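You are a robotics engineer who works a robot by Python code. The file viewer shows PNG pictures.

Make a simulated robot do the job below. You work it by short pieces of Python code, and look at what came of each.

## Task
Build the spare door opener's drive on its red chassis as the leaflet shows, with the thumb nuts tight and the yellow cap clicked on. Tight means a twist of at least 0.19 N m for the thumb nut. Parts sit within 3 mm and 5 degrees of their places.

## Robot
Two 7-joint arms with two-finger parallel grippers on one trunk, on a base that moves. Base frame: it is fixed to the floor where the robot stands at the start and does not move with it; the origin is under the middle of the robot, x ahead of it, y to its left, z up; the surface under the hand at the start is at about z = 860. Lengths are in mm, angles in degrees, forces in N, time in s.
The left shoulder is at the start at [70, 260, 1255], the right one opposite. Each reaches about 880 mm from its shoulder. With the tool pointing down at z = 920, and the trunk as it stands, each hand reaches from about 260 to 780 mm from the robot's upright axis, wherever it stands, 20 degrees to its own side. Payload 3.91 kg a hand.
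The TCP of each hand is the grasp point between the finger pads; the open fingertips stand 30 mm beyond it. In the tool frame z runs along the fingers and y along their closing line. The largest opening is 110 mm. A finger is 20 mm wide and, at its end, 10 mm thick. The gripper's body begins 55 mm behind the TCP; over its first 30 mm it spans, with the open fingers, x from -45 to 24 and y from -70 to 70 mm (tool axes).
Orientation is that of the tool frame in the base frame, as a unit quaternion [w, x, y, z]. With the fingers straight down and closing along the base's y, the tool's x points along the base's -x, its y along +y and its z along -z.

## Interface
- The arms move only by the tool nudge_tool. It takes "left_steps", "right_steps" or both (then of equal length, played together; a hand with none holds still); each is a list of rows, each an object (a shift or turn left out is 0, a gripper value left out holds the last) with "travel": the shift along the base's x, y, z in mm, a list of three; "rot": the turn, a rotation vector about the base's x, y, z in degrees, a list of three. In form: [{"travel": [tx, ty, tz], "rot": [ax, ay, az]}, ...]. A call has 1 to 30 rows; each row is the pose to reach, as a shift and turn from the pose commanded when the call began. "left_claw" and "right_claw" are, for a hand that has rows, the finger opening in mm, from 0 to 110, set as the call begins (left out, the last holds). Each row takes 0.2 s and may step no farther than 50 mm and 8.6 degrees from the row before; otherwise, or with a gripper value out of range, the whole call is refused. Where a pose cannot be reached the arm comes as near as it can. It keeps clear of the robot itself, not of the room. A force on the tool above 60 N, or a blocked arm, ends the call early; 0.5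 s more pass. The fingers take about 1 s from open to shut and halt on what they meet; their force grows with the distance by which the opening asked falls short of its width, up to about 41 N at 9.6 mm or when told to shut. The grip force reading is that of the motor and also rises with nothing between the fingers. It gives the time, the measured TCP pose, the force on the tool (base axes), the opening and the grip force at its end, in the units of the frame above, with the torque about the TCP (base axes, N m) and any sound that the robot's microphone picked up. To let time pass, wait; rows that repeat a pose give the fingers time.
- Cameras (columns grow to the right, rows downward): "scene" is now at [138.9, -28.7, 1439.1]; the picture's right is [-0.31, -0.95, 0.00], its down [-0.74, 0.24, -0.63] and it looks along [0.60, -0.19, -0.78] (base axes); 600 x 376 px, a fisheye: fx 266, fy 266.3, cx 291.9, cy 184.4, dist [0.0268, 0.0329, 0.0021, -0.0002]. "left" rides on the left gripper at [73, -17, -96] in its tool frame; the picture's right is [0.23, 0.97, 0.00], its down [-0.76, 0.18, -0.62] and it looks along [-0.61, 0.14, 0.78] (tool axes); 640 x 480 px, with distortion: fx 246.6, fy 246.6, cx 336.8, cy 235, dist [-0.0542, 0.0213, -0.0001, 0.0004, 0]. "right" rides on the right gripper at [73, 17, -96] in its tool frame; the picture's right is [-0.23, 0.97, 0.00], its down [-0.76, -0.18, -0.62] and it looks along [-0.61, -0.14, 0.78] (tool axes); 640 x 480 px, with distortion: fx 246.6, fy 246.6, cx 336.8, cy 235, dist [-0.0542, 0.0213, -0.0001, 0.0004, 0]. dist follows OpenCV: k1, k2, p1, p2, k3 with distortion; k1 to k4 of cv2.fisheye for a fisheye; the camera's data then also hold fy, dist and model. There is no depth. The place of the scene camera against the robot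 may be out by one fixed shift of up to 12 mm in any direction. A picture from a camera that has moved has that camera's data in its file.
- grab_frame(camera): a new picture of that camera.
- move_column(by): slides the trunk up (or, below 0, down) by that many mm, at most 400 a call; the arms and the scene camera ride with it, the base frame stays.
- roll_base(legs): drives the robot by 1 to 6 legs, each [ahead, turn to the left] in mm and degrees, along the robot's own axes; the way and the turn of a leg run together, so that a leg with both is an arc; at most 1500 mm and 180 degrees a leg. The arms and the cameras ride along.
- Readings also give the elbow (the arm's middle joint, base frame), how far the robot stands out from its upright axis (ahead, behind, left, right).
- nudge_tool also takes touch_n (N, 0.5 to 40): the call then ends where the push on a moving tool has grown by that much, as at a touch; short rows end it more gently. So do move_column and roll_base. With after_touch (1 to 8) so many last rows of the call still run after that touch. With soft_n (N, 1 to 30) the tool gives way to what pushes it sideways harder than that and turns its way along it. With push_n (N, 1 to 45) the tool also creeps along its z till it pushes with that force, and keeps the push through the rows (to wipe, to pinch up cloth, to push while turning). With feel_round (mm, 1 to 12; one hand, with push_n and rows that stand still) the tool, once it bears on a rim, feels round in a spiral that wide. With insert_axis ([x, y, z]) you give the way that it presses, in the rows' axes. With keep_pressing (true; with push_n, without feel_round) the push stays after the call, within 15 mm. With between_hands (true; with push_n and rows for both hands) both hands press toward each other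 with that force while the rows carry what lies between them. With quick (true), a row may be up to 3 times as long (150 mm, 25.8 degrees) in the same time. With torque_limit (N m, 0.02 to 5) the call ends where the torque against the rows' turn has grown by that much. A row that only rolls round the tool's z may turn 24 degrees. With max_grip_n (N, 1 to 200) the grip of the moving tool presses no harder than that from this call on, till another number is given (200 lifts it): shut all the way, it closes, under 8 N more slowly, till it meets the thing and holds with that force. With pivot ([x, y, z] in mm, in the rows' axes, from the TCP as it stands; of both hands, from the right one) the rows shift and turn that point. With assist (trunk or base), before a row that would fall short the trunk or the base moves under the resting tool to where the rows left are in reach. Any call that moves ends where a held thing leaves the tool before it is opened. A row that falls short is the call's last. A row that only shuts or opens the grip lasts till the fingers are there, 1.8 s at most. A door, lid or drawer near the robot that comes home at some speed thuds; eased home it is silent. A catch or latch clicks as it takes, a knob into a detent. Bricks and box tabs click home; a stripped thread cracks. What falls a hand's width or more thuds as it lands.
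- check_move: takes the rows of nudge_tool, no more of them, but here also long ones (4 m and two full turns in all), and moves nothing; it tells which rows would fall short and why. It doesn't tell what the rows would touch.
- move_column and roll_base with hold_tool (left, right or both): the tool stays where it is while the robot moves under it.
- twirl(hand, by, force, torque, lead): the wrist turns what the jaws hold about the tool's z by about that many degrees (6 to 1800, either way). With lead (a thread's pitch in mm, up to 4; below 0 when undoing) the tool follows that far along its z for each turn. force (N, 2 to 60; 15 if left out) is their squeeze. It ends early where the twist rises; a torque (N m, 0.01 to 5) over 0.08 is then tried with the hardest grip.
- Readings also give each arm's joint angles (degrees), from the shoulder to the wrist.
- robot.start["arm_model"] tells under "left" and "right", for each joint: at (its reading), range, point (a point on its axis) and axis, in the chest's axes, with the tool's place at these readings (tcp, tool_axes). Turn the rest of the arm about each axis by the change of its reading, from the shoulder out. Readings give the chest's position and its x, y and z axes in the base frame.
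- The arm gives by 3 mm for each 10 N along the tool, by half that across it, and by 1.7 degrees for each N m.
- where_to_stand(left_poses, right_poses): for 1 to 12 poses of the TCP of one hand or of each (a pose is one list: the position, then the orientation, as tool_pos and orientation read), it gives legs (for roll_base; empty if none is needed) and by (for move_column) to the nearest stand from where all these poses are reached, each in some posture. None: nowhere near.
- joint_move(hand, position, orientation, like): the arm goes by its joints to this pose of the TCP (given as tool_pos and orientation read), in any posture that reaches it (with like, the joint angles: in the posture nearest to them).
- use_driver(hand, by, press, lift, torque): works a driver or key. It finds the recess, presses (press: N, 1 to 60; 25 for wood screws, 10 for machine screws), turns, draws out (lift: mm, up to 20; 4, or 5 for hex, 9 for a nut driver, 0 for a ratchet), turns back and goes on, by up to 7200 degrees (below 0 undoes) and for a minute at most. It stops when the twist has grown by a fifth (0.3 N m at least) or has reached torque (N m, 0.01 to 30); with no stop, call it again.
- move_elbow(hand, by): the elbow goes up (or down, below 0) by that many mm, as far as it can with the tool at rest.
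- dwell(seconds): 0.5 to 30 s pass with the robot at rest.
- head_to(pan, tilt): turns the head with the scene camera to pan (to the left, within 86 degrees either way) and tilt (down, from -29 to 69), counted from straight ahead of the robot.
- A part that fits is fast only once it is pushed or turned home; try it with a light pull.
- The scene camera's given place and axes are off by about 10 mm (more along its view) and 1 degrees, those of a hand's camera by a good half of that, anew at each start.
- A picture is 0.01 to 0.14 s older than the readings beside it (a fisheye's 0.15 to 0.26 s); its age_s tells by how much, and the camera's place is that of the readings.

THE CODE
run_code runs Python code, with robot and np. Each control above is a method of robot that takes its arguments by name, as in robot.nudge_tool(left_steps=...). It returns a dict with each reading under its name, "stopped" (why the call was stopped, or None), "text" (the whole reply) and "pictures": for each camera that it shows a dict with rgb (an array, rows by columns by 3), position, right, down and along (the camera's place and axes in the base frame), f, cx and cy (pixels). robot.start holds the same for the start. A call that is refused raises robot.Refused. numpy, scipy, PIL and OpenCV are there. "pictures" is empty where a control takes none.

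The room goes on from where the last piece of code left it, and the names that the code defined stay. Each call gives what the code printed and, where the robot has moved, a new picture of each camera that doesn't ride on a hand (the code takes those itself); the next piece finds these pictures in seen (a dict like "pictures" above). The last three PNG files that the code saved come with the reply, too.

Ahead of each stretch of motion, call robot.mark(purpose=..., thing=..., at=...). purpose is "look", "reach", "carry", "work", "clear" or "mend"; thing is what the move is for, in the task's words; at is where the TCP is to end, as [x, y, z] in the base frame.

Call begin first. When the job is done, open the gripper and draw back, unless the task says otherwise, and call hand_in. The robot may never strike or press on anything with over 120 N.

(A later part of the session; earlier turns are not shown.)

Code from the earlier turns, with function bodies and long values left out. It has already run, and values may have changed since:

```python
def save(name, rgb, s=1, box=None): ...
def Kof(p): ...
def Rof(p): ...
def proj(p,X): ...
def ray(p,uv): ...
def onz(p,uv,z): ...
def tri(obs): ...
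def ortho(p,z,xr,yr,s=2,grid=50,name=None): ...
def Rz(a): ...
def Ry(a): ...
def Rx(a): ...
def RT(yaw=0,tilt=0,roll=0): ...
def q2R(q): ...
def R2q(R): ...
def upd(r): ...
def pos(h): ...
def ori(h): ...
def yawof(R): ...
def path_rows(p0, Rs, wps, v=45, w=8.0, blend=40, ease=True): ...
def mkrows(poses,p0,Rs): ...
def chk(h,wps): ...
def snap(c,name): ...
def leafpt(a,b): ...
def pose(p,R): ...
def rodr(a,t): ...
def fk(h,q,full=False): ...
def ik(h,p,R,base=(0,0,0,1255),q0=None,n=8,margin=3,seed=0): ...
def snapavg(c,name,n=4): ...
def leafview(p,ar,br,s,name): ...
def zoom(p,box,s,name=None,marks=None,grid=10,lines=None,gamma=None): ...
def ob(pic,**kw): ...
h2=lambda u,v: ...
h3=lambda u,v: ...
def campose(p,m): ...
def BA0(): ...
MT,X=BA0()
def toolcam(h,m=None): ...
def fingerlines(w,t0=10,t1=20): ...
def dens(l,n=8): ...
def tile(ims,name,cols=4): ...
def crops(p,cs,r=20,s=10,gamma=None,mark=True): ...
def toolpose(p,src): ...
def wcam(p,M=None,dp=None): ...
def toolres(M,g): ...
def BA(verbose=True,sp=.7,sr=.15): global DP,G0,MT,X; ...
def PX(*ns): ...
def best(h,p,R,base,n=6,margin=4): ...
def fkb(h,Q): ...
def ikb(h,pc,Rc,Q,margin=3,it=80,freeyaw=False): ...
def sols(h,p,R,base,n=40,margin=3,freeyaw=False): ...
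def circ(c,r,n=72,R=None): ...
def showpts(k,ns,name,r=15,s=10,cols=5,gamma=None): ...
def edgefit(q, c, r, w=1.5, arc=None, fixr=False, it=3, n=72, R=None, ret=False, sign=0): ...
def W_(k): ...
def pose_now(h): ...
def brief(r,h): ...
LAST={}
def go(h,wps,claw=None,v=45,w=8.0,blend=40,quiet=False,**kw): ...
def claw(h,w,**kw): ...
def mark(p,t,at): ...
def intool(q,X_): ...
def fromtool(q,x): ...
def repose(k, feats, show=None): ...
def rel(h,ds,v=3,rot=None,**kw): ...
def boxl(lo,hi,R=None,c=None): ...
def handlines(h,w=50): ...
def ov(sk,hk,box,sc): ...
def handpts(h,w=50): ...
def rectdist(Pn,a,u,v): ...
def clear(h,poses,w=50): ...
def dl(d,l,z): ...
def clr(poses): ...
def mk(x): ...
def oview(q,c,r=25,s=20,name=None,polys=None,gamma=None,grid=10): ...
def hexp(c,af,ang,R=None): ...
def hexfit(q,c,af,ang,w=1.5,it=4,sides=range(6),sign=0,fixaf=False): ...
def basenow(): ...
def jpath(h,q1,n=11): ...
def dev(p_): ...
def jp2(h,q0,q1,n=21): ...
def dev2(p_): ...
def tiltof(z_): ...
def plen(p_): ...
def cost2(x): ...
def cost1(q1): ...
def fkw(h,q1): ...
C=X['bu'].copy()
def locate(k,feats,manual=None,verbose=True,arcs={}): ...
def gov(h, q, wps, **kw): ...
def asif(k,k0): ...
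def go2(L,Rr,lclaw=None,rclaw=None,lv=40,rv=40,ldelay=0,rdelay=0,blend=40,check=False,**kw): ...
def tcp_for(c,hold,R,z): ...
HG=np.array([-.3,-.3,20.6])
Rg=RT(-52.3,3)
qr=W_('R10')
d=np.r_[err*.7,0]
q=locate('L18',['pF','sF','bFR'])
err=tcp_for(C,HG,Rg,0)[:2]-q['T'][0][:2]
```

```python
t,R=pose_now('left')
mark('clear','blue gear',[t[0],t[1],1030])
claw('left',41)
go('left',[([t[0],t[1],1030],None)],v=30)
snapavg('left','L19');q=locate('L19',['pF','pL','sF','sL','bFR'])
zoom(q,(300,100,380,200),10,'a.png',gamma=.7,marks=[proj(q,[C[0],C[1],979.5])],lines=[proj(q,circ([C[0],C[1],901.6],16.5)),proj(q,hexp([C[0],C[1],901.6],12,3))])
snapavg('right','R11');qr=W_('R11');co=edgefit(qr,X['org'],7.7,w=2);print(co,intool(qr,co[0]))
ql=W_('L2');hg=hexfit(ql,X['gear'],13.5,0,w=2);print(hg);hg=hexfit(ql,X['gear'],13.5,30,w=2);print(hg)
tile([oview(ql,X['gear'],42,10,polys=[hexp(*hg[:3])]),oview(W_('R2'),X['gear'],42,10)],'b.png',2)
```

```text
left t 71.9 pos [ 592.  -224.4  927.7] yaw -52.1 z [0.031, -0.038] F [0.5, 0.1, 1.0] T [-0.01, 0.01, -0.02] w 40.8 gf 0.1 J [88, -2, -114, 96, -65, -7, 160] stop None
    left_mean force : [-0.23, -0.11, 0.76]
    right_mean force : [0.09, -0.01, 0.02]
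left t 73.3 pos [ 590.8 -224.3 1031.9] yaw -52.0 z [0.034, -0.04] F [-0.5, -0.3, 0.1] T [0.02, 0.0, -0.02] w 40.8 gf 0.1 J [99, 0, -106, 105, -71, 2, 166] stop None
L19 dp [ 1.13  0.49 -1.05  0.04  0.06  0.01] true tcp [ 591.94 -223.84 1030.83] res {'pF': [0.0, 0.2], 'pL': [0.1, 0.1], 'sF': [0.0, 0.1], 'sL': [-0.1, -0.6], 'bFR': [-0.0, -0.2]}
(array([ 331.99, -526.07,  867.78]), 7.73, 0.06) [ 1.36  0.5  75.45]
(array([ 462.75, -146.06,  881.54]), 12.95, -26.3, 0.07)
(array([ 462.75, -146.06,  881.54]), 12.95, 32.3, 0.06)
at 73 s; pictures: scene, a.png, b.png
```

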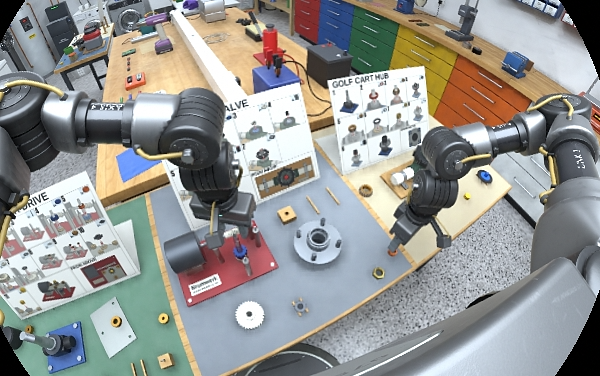

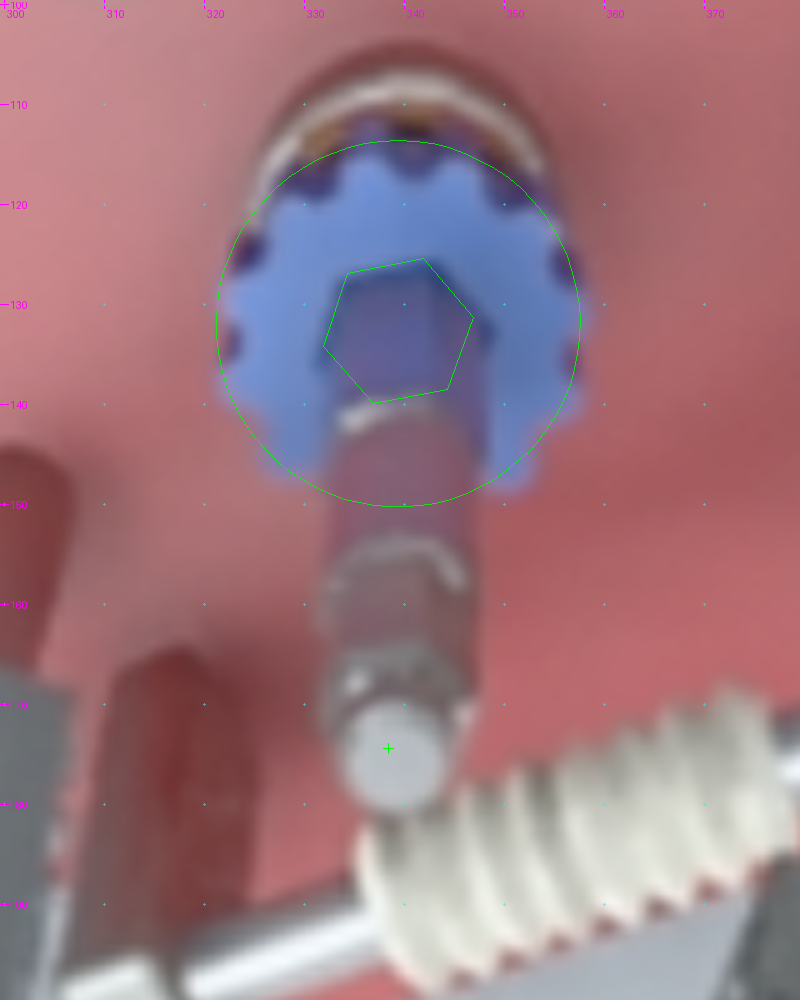

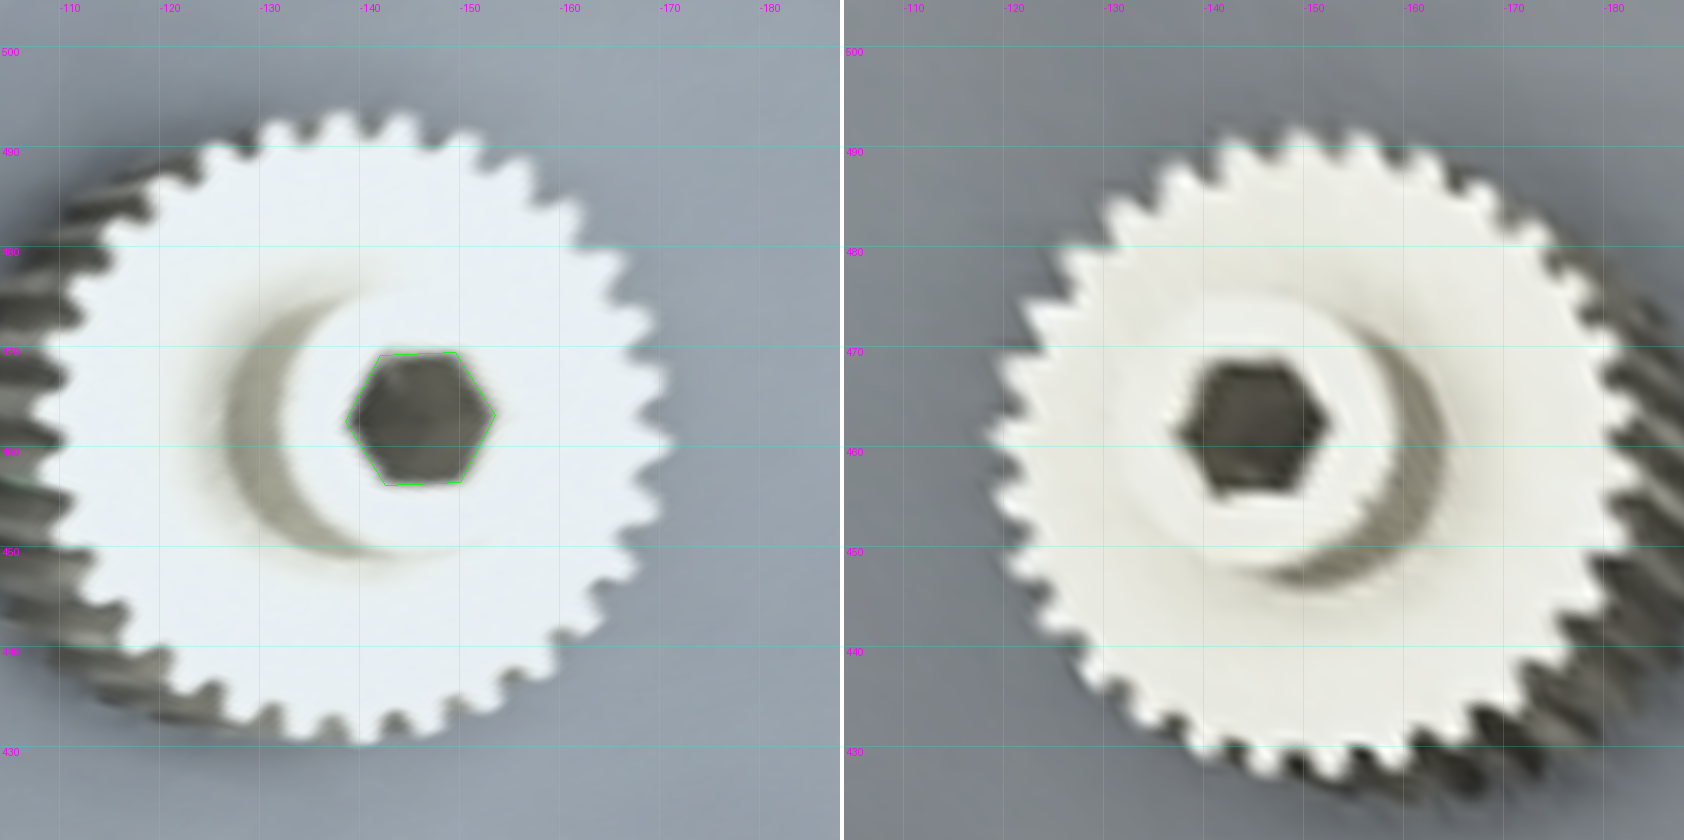

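```python
tg=np.array([co[0][0]+.3,co[0][1],891.0]);mark('reach','orange spacer',tg)
Rp=RT(-179.3)
go2([([630,0,1035],RT(-135)),([653,135,985],Rp),([653.3,138,965],None)],[(tg,RT(-5))],lclaw=50,rv=16,rdelay=12,blend=25)
snapavg('right','R12');qr=W_('R12');co2=edgefit(qr,co[0],7.7,w=2.5);print(co2,intool(qr,co2[0]))
im1=zoom(qr,(290,160,400,250),7,gamma=.7,lines=[proj(qr,circ(co2[0],7.7))])
if co2[2]<.2 and np.linalg.norm(intool(qr,co2[0])[:2])<2.5:
    claw('right',0,max_grip_n=25)
snapavg('right','R13');qr=W_('R13');co3=edgefit(qr,co2[0],7.7,w=2.5);print(co3,intool(qr,co3[0]))
tile([im1,zoom(qr,(290,160,400,250),7,gamma=.7,lines=[proj(qr,circ(co3[0],7.7))])],'a.png',2)
snapavg('left','L20');q=W_('L20')
zoom(q,(0,0,640,330),2.5,'b.png',grid=20,marks=proj(q,np.array(list(X.values()))))
```

```text
left t 77.4 pos [653.5 137.5 964.9] yaw -179.6 z [0.0, 0.001] F [-0.8, -0.8, -0.3] T [0.01, -0.03, -0.02] w 49.3 gf 0.0 J [97, 57, -123, 133, -67, -16, 7] stop None
right t 77.4 pos [ 331.4 -526.3  891.3] yaw -5.6 z [-0.001, -0.001] F [0.6, -0.5, -0.2] T [-0.01, 0.0, 0.01] w 48.0 gf 0.1 J [83, 61, -122, 125, -60, -24, 130] stop None
(array([ 332.68, -526.84,  867.78]), 8.4, 0.13) [-1.36 -0.38 23.56]
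right t 79.0 pos [ 331.8 -526.4  891.1] yaw -5.5 z [-0.001, -0.001] F [-0.4, 0.3, 0.2] T [0.01, 0.02, 0.0] w 22.7 gf 24.2 J [83, 61, -122, 125, -59, -24, 130] stop None
    left_mean force : [0.03, -0.06, 0.1]
    right_mean force : [0.14, -0.13, -0.06]
(array([ 332.82, -527.01,  867.78]), 8.42, 0.12) [-1.12 -0.49 23.35]
at 79 s; pictures: scene, a.png, b.png
```

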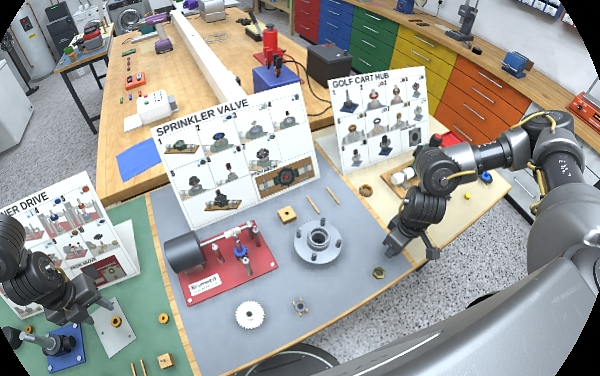

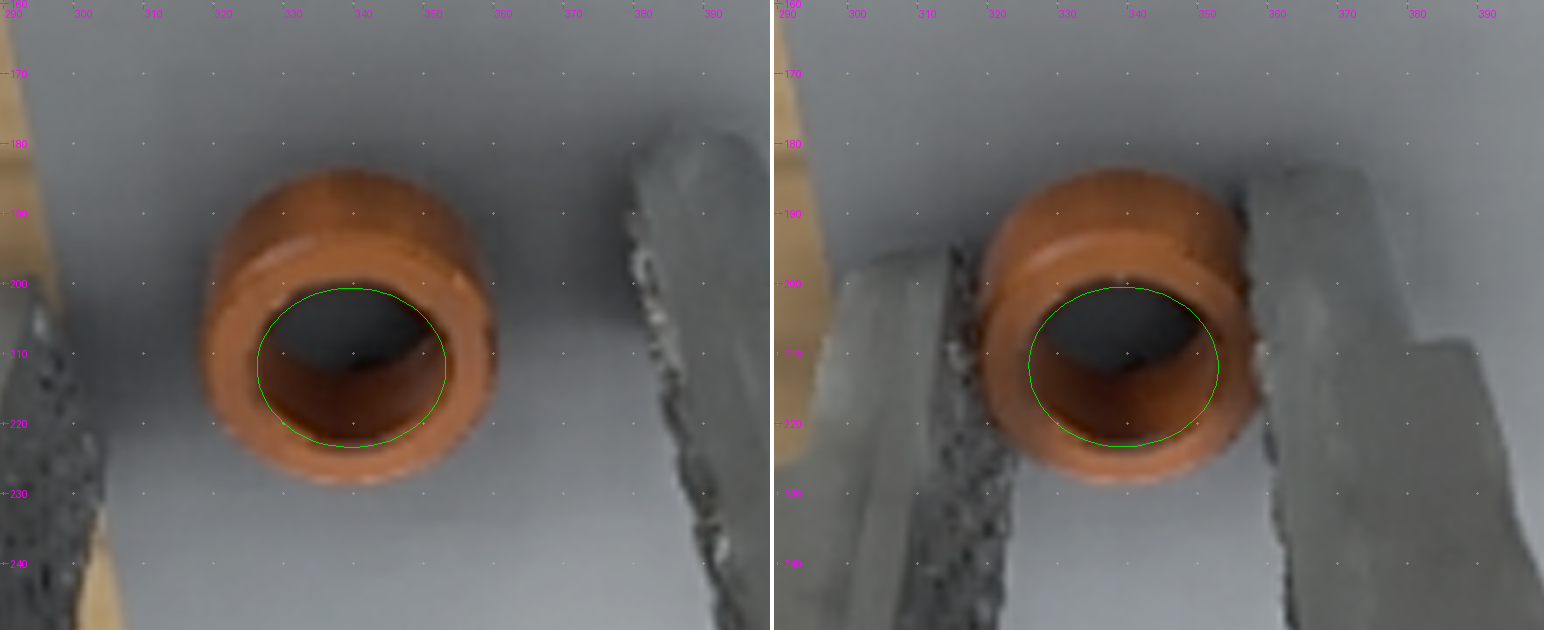

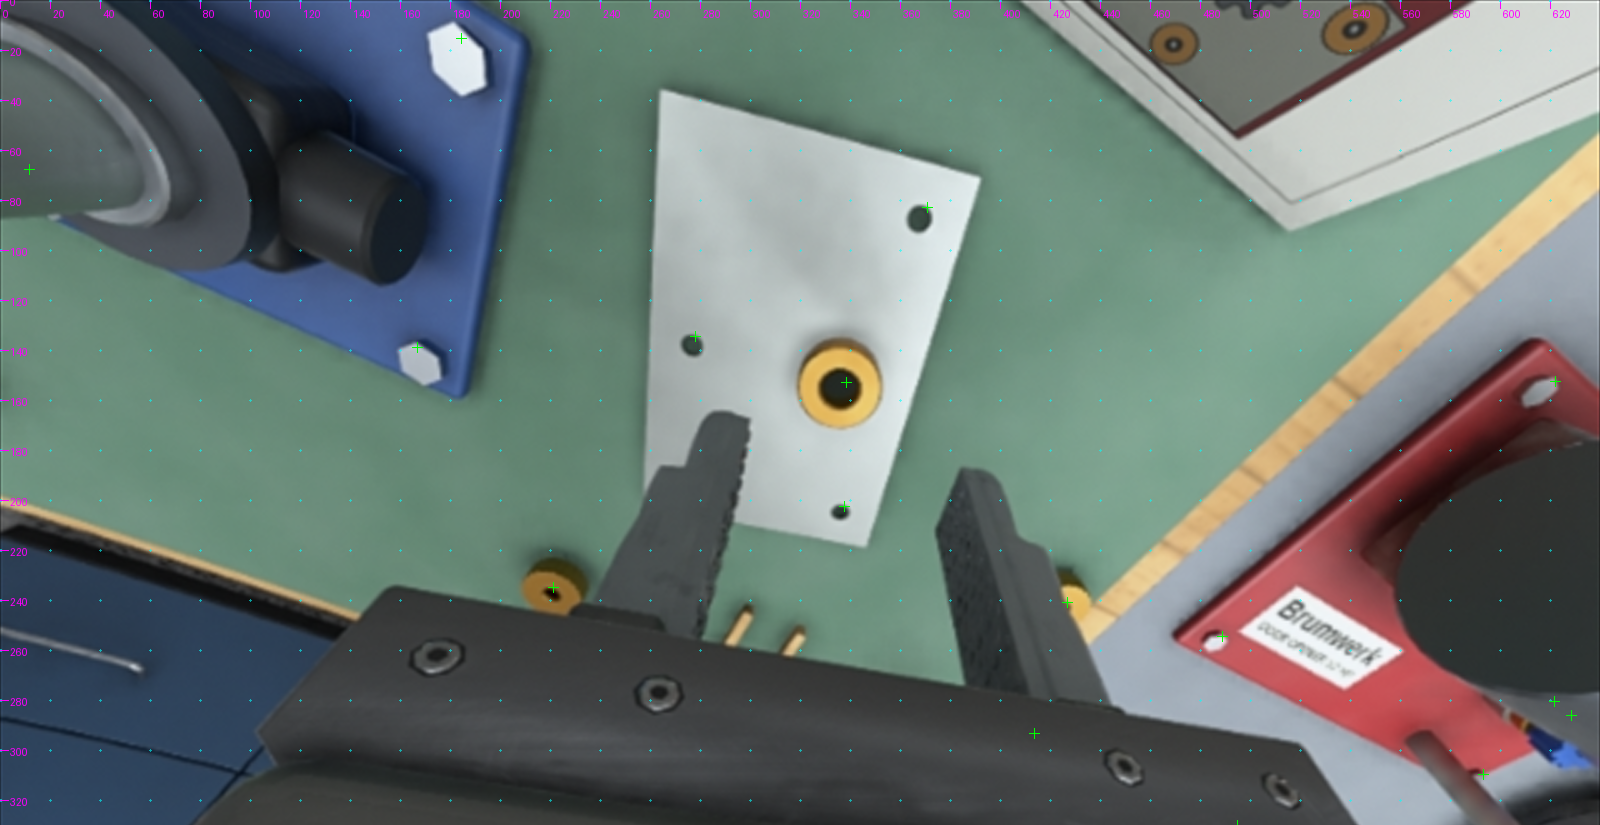

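```python
HO=np.array([-1.0,-.5,23.3]);Ro=RT(8);t,R=pose_now('right')
mark('carry','orange spacer',tcp_for(C,HO,Ro,935))
wp=[(t+[0,0,45],None),([400,-470,995],None),(tcp_for(C,HO,Ro,1040),Ro),(tcp_for(C,HO,Ro,1021),Ro)]
rr=chk('right',wp);assert 'every row is in reach' in rr
go('right',wp,v=38,blend=25)
snapavg('right','R14');q=locate('R14',['pF','pR','pL','sF','bFR','bFL'])
print(tcp_for(C,HO,Ro,0)[:2]-q['T'][0][:2])
zoom(q,(295,120,385,235),9,'a.png',gamma=.7,marks=[proj(q,[C[0],C[1],979.5])])
```

```text
every row is in reach
right t 82.5 pos [ 591.9 -223.5 1021.3] yaw 8.0 z [-0.002, 0.005] F [0.7, -0.6, -0.1] T [0.01, 0.01, -0.02] w 22.7 gf 23.7 J [100, -2, -110, 101, -68, 6, 160] stop None
R14 dp [-0.04 -1.25 -0.11  0.02 -0.04  0.01] true tcp [ 591.88 -224.73 1021.17] res {'pF': [-0.1, 0.1], 'pR': [0.0, 0.1], 'pL': [0.2, -0.3], 'sF': [-0.1, -0.1], 'bFR': [0.0, -0.0], 'bFL': [0.0, 0.2]}
[-0.01 -0.74]
at 82 s; pictures: scene, a.png
```

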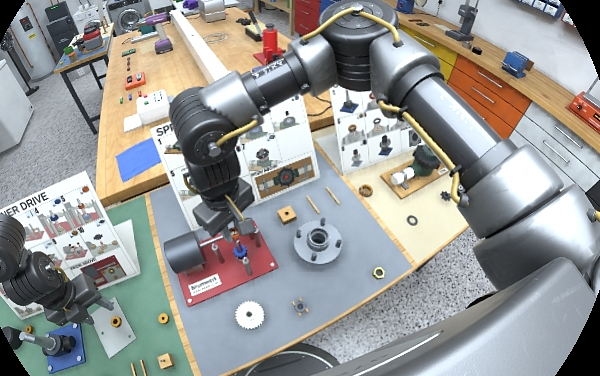

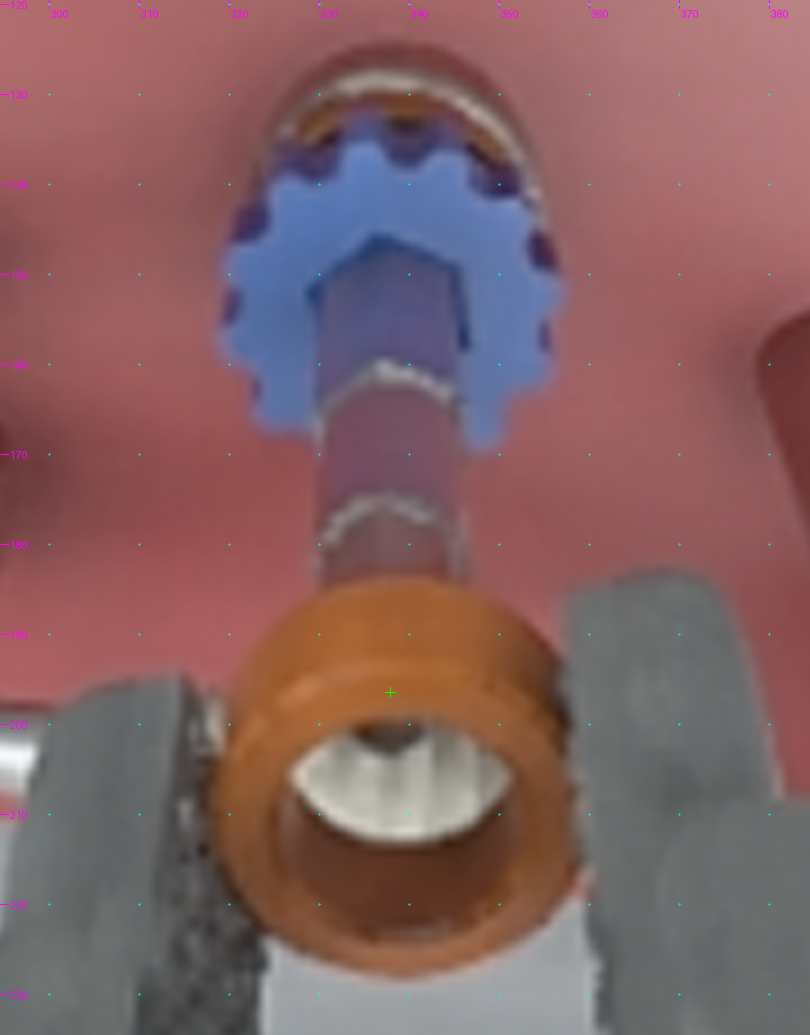

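```python
d=np.array([0,-.3,0])
r=rel('right',[d+[0,0,-6],d+[0,0,-90]],v=5,touch_n=4)
snapavg('right','R15');q=locate('R15',['pF','sF','bFR','bFL'])
print(tcp_for(C,HO,Ro,0)[:2]-q['T'][0][:2])
zoom(q,(295,140,385,255),9,'a.png',gamma=.7)
```

```text
right t 87.0 pos [ 592.3 -226.4  937.6] yaw 8.1 z [-0.002, 0.004] F [0.6, -0.1, 1.3] T [-0.02, 0.01, 0.02] w 22.7 gf 24.2 J [91, -4, -116, 95, -64, -1, 155] stop stopped in row 20 (right hand): the force on the tool changed by as much as was asked; the commanded pose now lies on the row's line, as far along as the tool got
    stopped in row 20 (right hand) : the force on the tool changed by as much as was asked; the commanded pose now lies on the row's line, as far along as the tool got
R15 dp [-0.28  0.36 -1.15  0.   -0.02 -0.1 ] true tcp [ 592.02 -226.    936.49] res {'pF': [0.1, 0.2], 'sF': [-0.1, -0.2], 'bFR': [0.0, -0.1], 'bFL': [-0.0, 0.0]}
[-0.15  0.52]
at 87 s; pictures: scene, a.png
```

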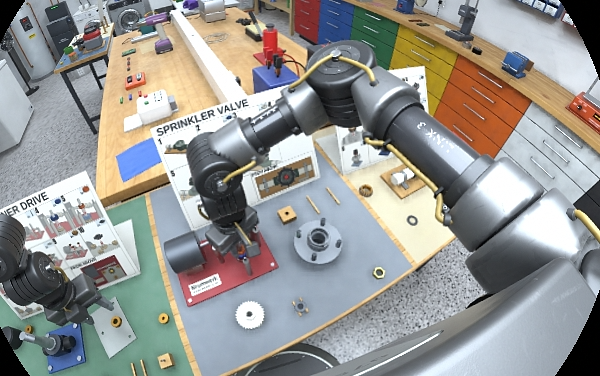

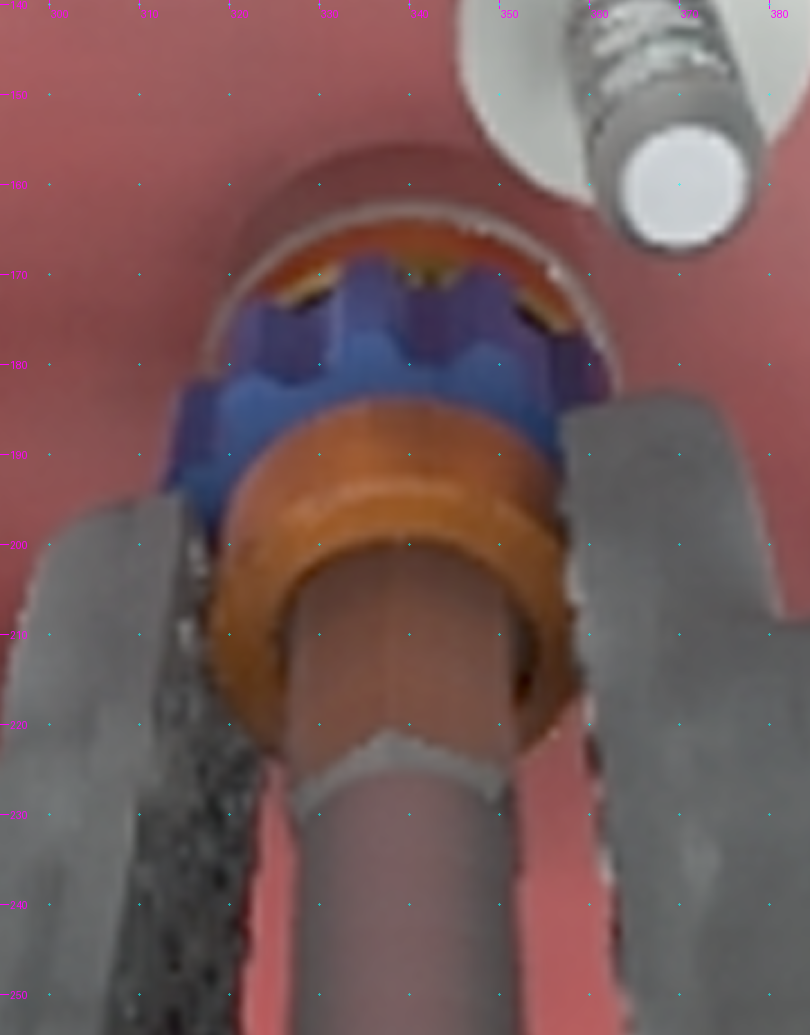

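```python
t,R=pose_now('right')
mark('clear','orange spacer',[t[0],t[1],1026])
claw('right',40)
go('right',[([t[0],t[1],1026],None)],v=30)
snapavg('right','R16',6);q=locate('R16',['pF','pR','pL','sF','bFR','bFL'])
zoom(q,(300,120,380,220),10,'a.png',gamma=.7,marks=[proj(q,[C[0],C[1],979.5])],lines=[proj(q,circ([C[0],C[1],912.5],11.3)),proj(q,hexp([C[0],C[1],931],12,3))])
hd=np.degrees(np.arctan2(*(X['pL']-X['pR'])[[1,0]]))-90;print('chassis heading',hd)
cx_=Rz(hd).apply([1,0,0]);cy_=Rz(hd).apply([0,1,0])
def ch(x,y,z): return np.r_[(C+cx_*x+cy_*y)[:2],z]
wc=ch(42,0,922)
tile([oview(W_(k),wc,28,10,polys=[[ch(42,-30,0),ch(42,30,0)],[ch(20,0,0),ch(60,0,0)],circ(C,33)]) for k in ('R16','L19','R3','L10','R9','R2b')],'b.png',3)
```

```text
right t 87.6 pos [ 590.4 -226.   936.6] yaw 8.1 z [-0.002, 0.005] F [-0.6, -0.5, -0.3] T [0.01, -0.02, -0.01] w 39.8 gf 0.1 J [91, -3, -116, 95, -64, -1, 155] stop None
    left_mean force : [-0.18, -0.14, -0.44]
    right_mean force : [0.26, -0.15, 0.28]
right t 88.8 pos [ 593.3 -225.6 1027.3] yaw 8.0 z [-0.001, 0.004] F [-0.4, -0.1, -0.6] T [-0.01, 0.01, 0.0] w 39.8 gf 0.1 J [101, -2, -110, 101, -68, 7, 160] stop None
R16 dp [-0.33 -0.31 -0.82 -0.03 -0.07  0.01] true tcp [ 592.94 -225.94 1026.49] res {'pF': [-0.0, 0.0], 'pR': [0.1, 0.0], 'pL': [0.1, -0.3], 'sF': [-0.1, -0.1], 'bFR': [-0.1, 0.0], 'bFL': [-0.0, 0.2]}
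chassis heading -14.619098944319646
at 89 s; pictures: scene, a.png, b.png
```

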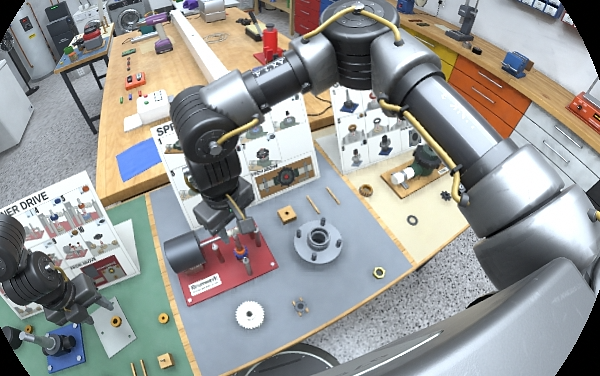

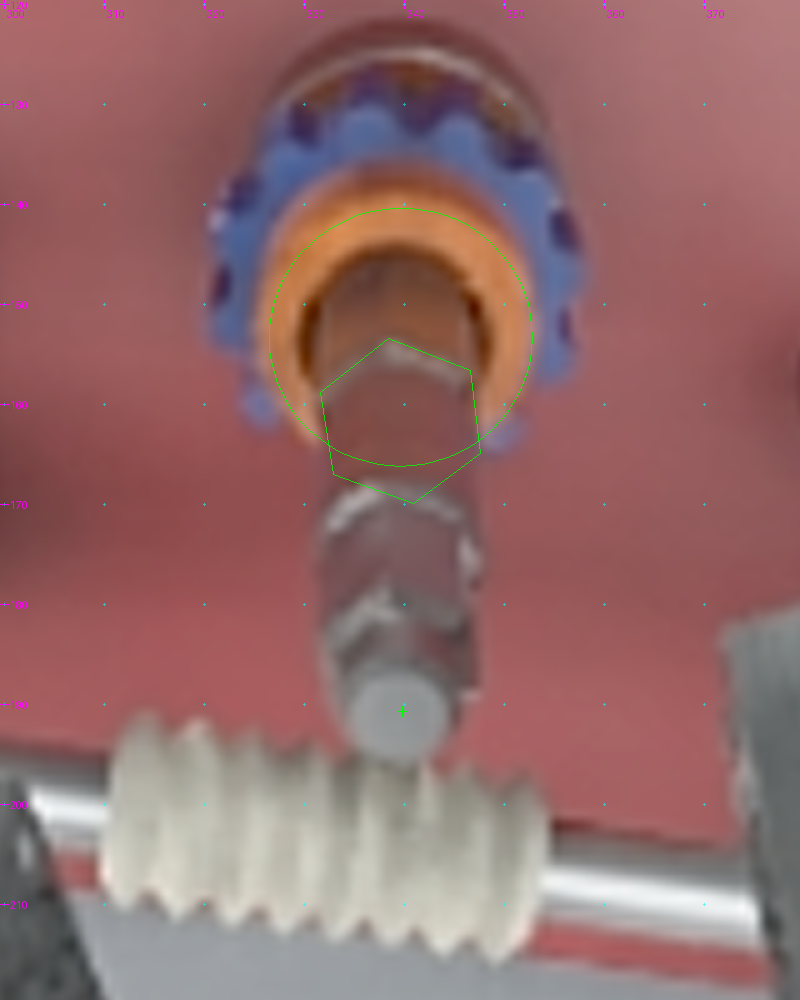

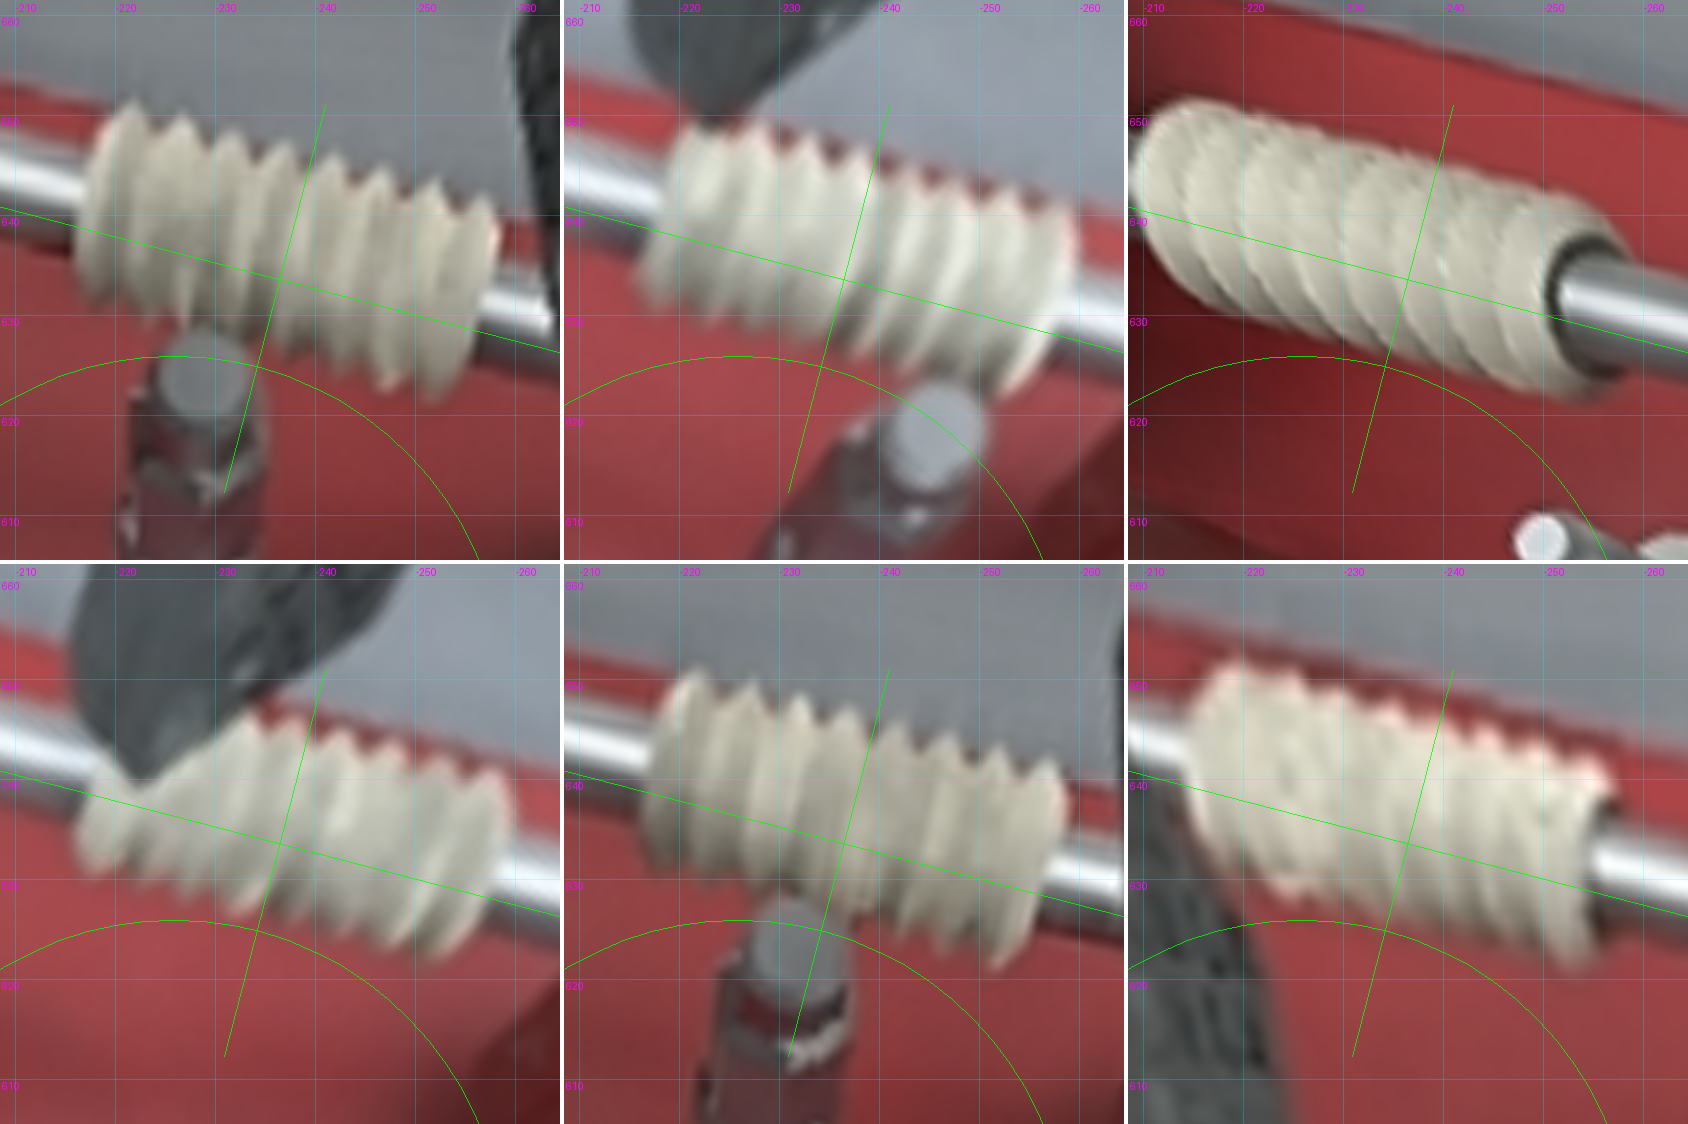

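```python
G=hg[0].copy();Rw=RT(40)
wp=[([480,-156,1015],Rw),([G[0],G[1],945],None)]
rr=chk('right',wp+[([G[0],G[1],905],None)]);assert 'every row is in reach' in rr
mark('reach','white worm wheel',[G[0],G[1],905])
go('right',wp,claw=48,v=36,blend=30)
snapavg('right','R17');q=W_('R17');h1=hexfit(q,G,13.2,32.5,w=2.5,sign=1);print(h1,intool(q,h1[0]))
zoom(q,(260,110,420,260),6,'a.png',lines=[proj(q,hexp(*h1[:3])),proj(q,circ(h1[0],13.3)),proj(q,circ(h1[0]-[0,0,8],33))])
```

```text
every row is in reach
right t 90.8 pos [ 462.2 -145.2  944.7] yaw 39.9 z [0.002, -0.008] F [0.3, 0.8, -0.6] T [-0.02, -0.05, 0.01] w 47.8 gf 0.1 J [91, -14, -116, 119, -67, -11, 156] stop None
(array([ 462.71, -145.67,  881.54]), 13.6, 33.3, 0.14) [-0.28 -0.27 63.14]
at 91 s; pictures: scene, a.png
```

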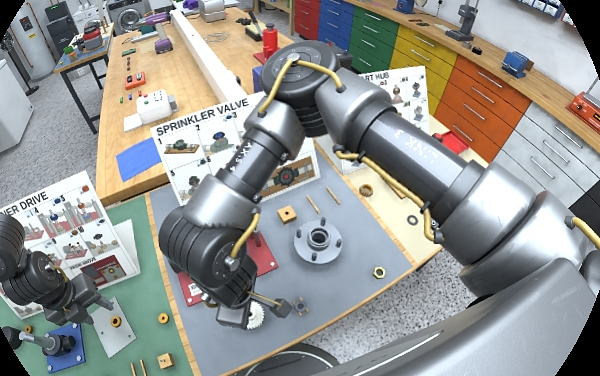

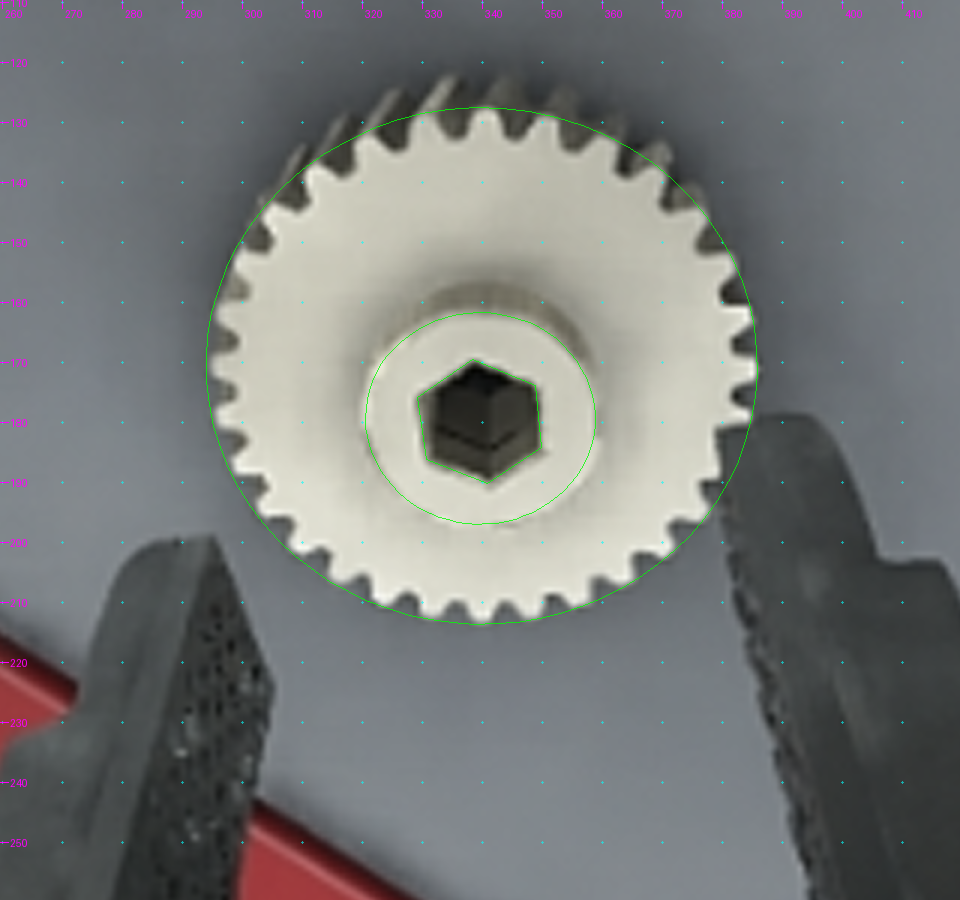

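```python
go('right',[([h1[0][0],h1[0][1],905.3],Rw)],v=14)
snapavg('right','R18');q=W_('R18');h2_=hexfit(q,h1[0],13.5,33,w=2.5,sign=1);print(h2_,intool(q,h2_[0]))
im1=zoom(q,(270,130,410,270),5,lines=[proj(q,hexp(*h2_[:3]))])
if h2_[3]<.3 and np.linalg.norm(intool(q,h2_[0])[:2])<2.5 and intool(q,h2_[0])[2]<25.5:
    claw('right',0,max_grip_n=35)
snapavg('right','R19');q=W_('R19');h3_=hexfit(q,h2_[0],13.5,33,w=2.2,sign=1);print(h3_,intool(q,h3_[0]))
tile([im1,zoom(q,(270,130,410,270),5,lines=[proj(q,hexp(*h3_[:3])),proj(q,circ(h3_[0]-[0,0,8],33))])],'a.png',2)
```

```text
right t 91.9 pos [ 463.7 -145.8  905.8] yaw 40.5 z [0.001, 0.007] F [0.2, -0.3, 0.0] T [-0.02, -0.02, 0.0] w 47.8 gf 0.1 J [84, -13, -117, 114, -68, -16, 150] stop None
(array([ 463.63, -145.21,  881.54]), 14.03, 32.1, 0.24) [-0.18  0.35 24.3 ]
right t 93.1 pos [ 462.6 -145.7  907.2] yaw 40.4 z [0.001, 0.006] F [0.6, 1.2, 3.4] T [0.06, 0.09, -0.01] w 26.7 gf 32.3 J [84, -13, -117, 114, -68, -16, 150] stop None
    left_mean force : [-0.14, 0.05, -0.06]
    right_mean force : [0.11, -0.09, 2.14]
(array([ 463.68, -145.37,  881.54]), 14.07, 37.7, 0.27) [-0.87 -0.57 25.65]
at 93 s; pictures: scene, a.png
```

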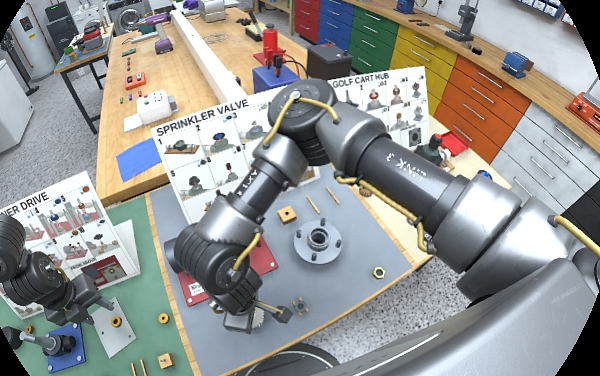

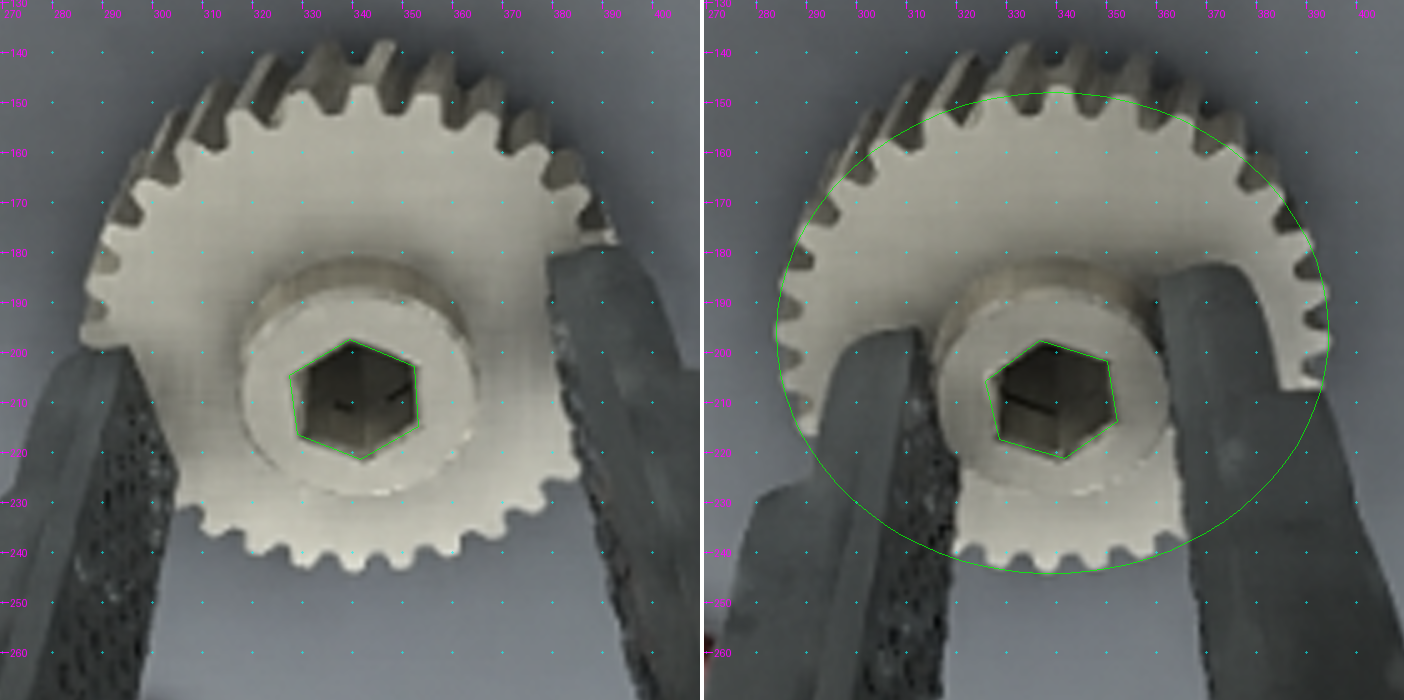

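```python
HW=np.array([-.2,-.5,24.5]);Rw2=RT(10.4);t,R=pose_now('right')
mark('carry','white worm wheel',tcp_for(C,HW,Rw2,960))
wp=[(t+[0,0,25],None),([480,-156,1035],RT(35)),(tcp_for(C,HW,Rw2,1052),Rw2),(tcp_for(C,HW,Rw2,1034),Rw2)]
rr=chk('right',wp);assert 'every row is in reach' in rr
go('right',wp,v=30,blend=25)
snapavg('right','R20');q=locate('R20',['pF','pL','sF','bFR','bFL'])
print(tcp_for(C,HW,Rw2,0)[:2]-q['T'][0][:2])
h4=hexfit(q,fromtool(q,HW),14,3,w=1.2,sign=1);print(h4,intool(q,h4[0]))
zoom(q,(270,90,430,260),6,'a.png',lines=[proj(q,hexp(h4[0],14,3)),proj(q,circ(fromtool(q,HW+[0,0,8]),33))])
```

```text
every row is in reach
right t 95.8 pos [ 592.5 -226.3 1030.6] yaw 10.2 z [-0.001, 0.001] F [0.0, 0.5, -0.5] T [0.02, 0.02, -0.02] w 26.7 gf 32.4 J [101, -2, -110, 102, -68, 7, 158] stop None
R20 dp [ 0.48 -0.89  0.49  0.   -0.01 -0.01] true tcp [ 592.94 -227.15 1031.11] res {'pF': [-0.1, 0.1], 'pL': [0.1, -0.2], 'sF': [0.0, 0.0], 'bFR': [-0.1, -0.0], 'bFL': [0.1, 0.2]}
[-0.29  1.77]
(array([ 593.18, -227.49, 1006.61]), 13.82, 8.4, 0.35) [-0.2 -0.4 24.5]
at 96 s; pictures: scene, a.png
```

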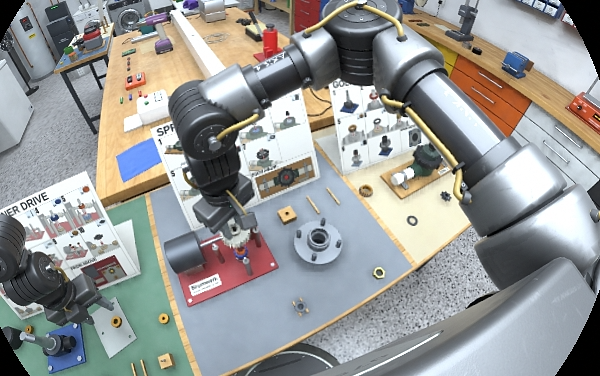

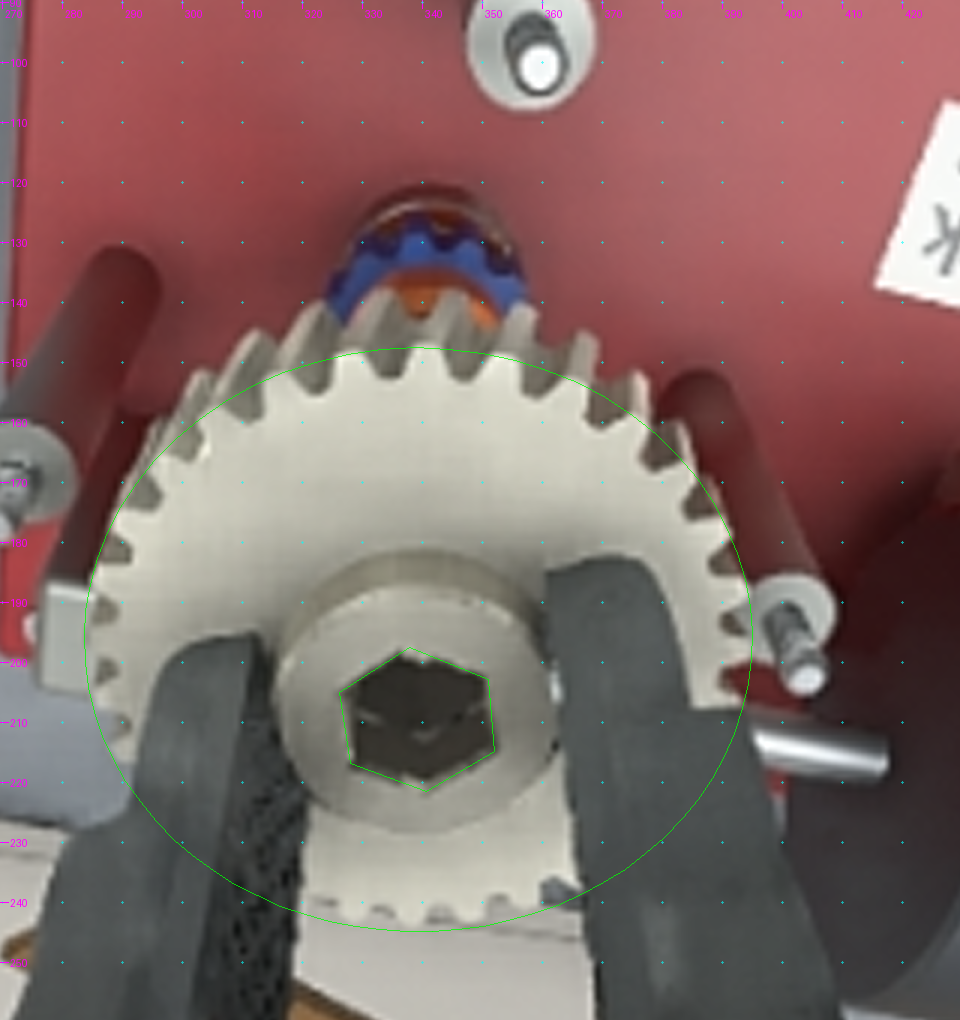

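```python
d=np.array([-.2,1.2,0])
r=rel('right',[d+[0,0,-2],d+[0,0,-45]],v=5,touch_n=4)
snapavg('right','R21');q=locate('R21',['pF','pL','sF','bFR','bFL'])
err=tcp_for(C,HW,Rw2,0)[:2]-q['T'][0][:2];print(err)
zoom(q,(270,90,430,260),6,'a.png',lines=[proj(q,circ(fromtool(q,HW+[0,0,8]),33))],marks=[proj(q,[C[0],C[1],979.5])])
```

```text
right t 98.5 pos [ 593.2 -224.8  986.6] yaw 10.2 z [-0.002, 0.0] F [-0.1, -0.8, -0.4] T [0.03, 0.05, 0.03] w 26.7 gf 32.2 J [96, -2, -113, 99, -66, 3, 156] stop None
R21 dp [ 0.24 -1.42 -0.22  0.04 -0.03 -0.02] true tcp [ 593.4  -226.26  986.42] res {'pF': [0.0, 0.1], 'pL': [0.2, -0.2], 'sF': [-0.2, -0.0], 'bFR': [-0.0, -0.0], 'bFL': [0.0, 0.2]}
[-0.75  0.89]
at 99 s; pictures: scene, a.png
```

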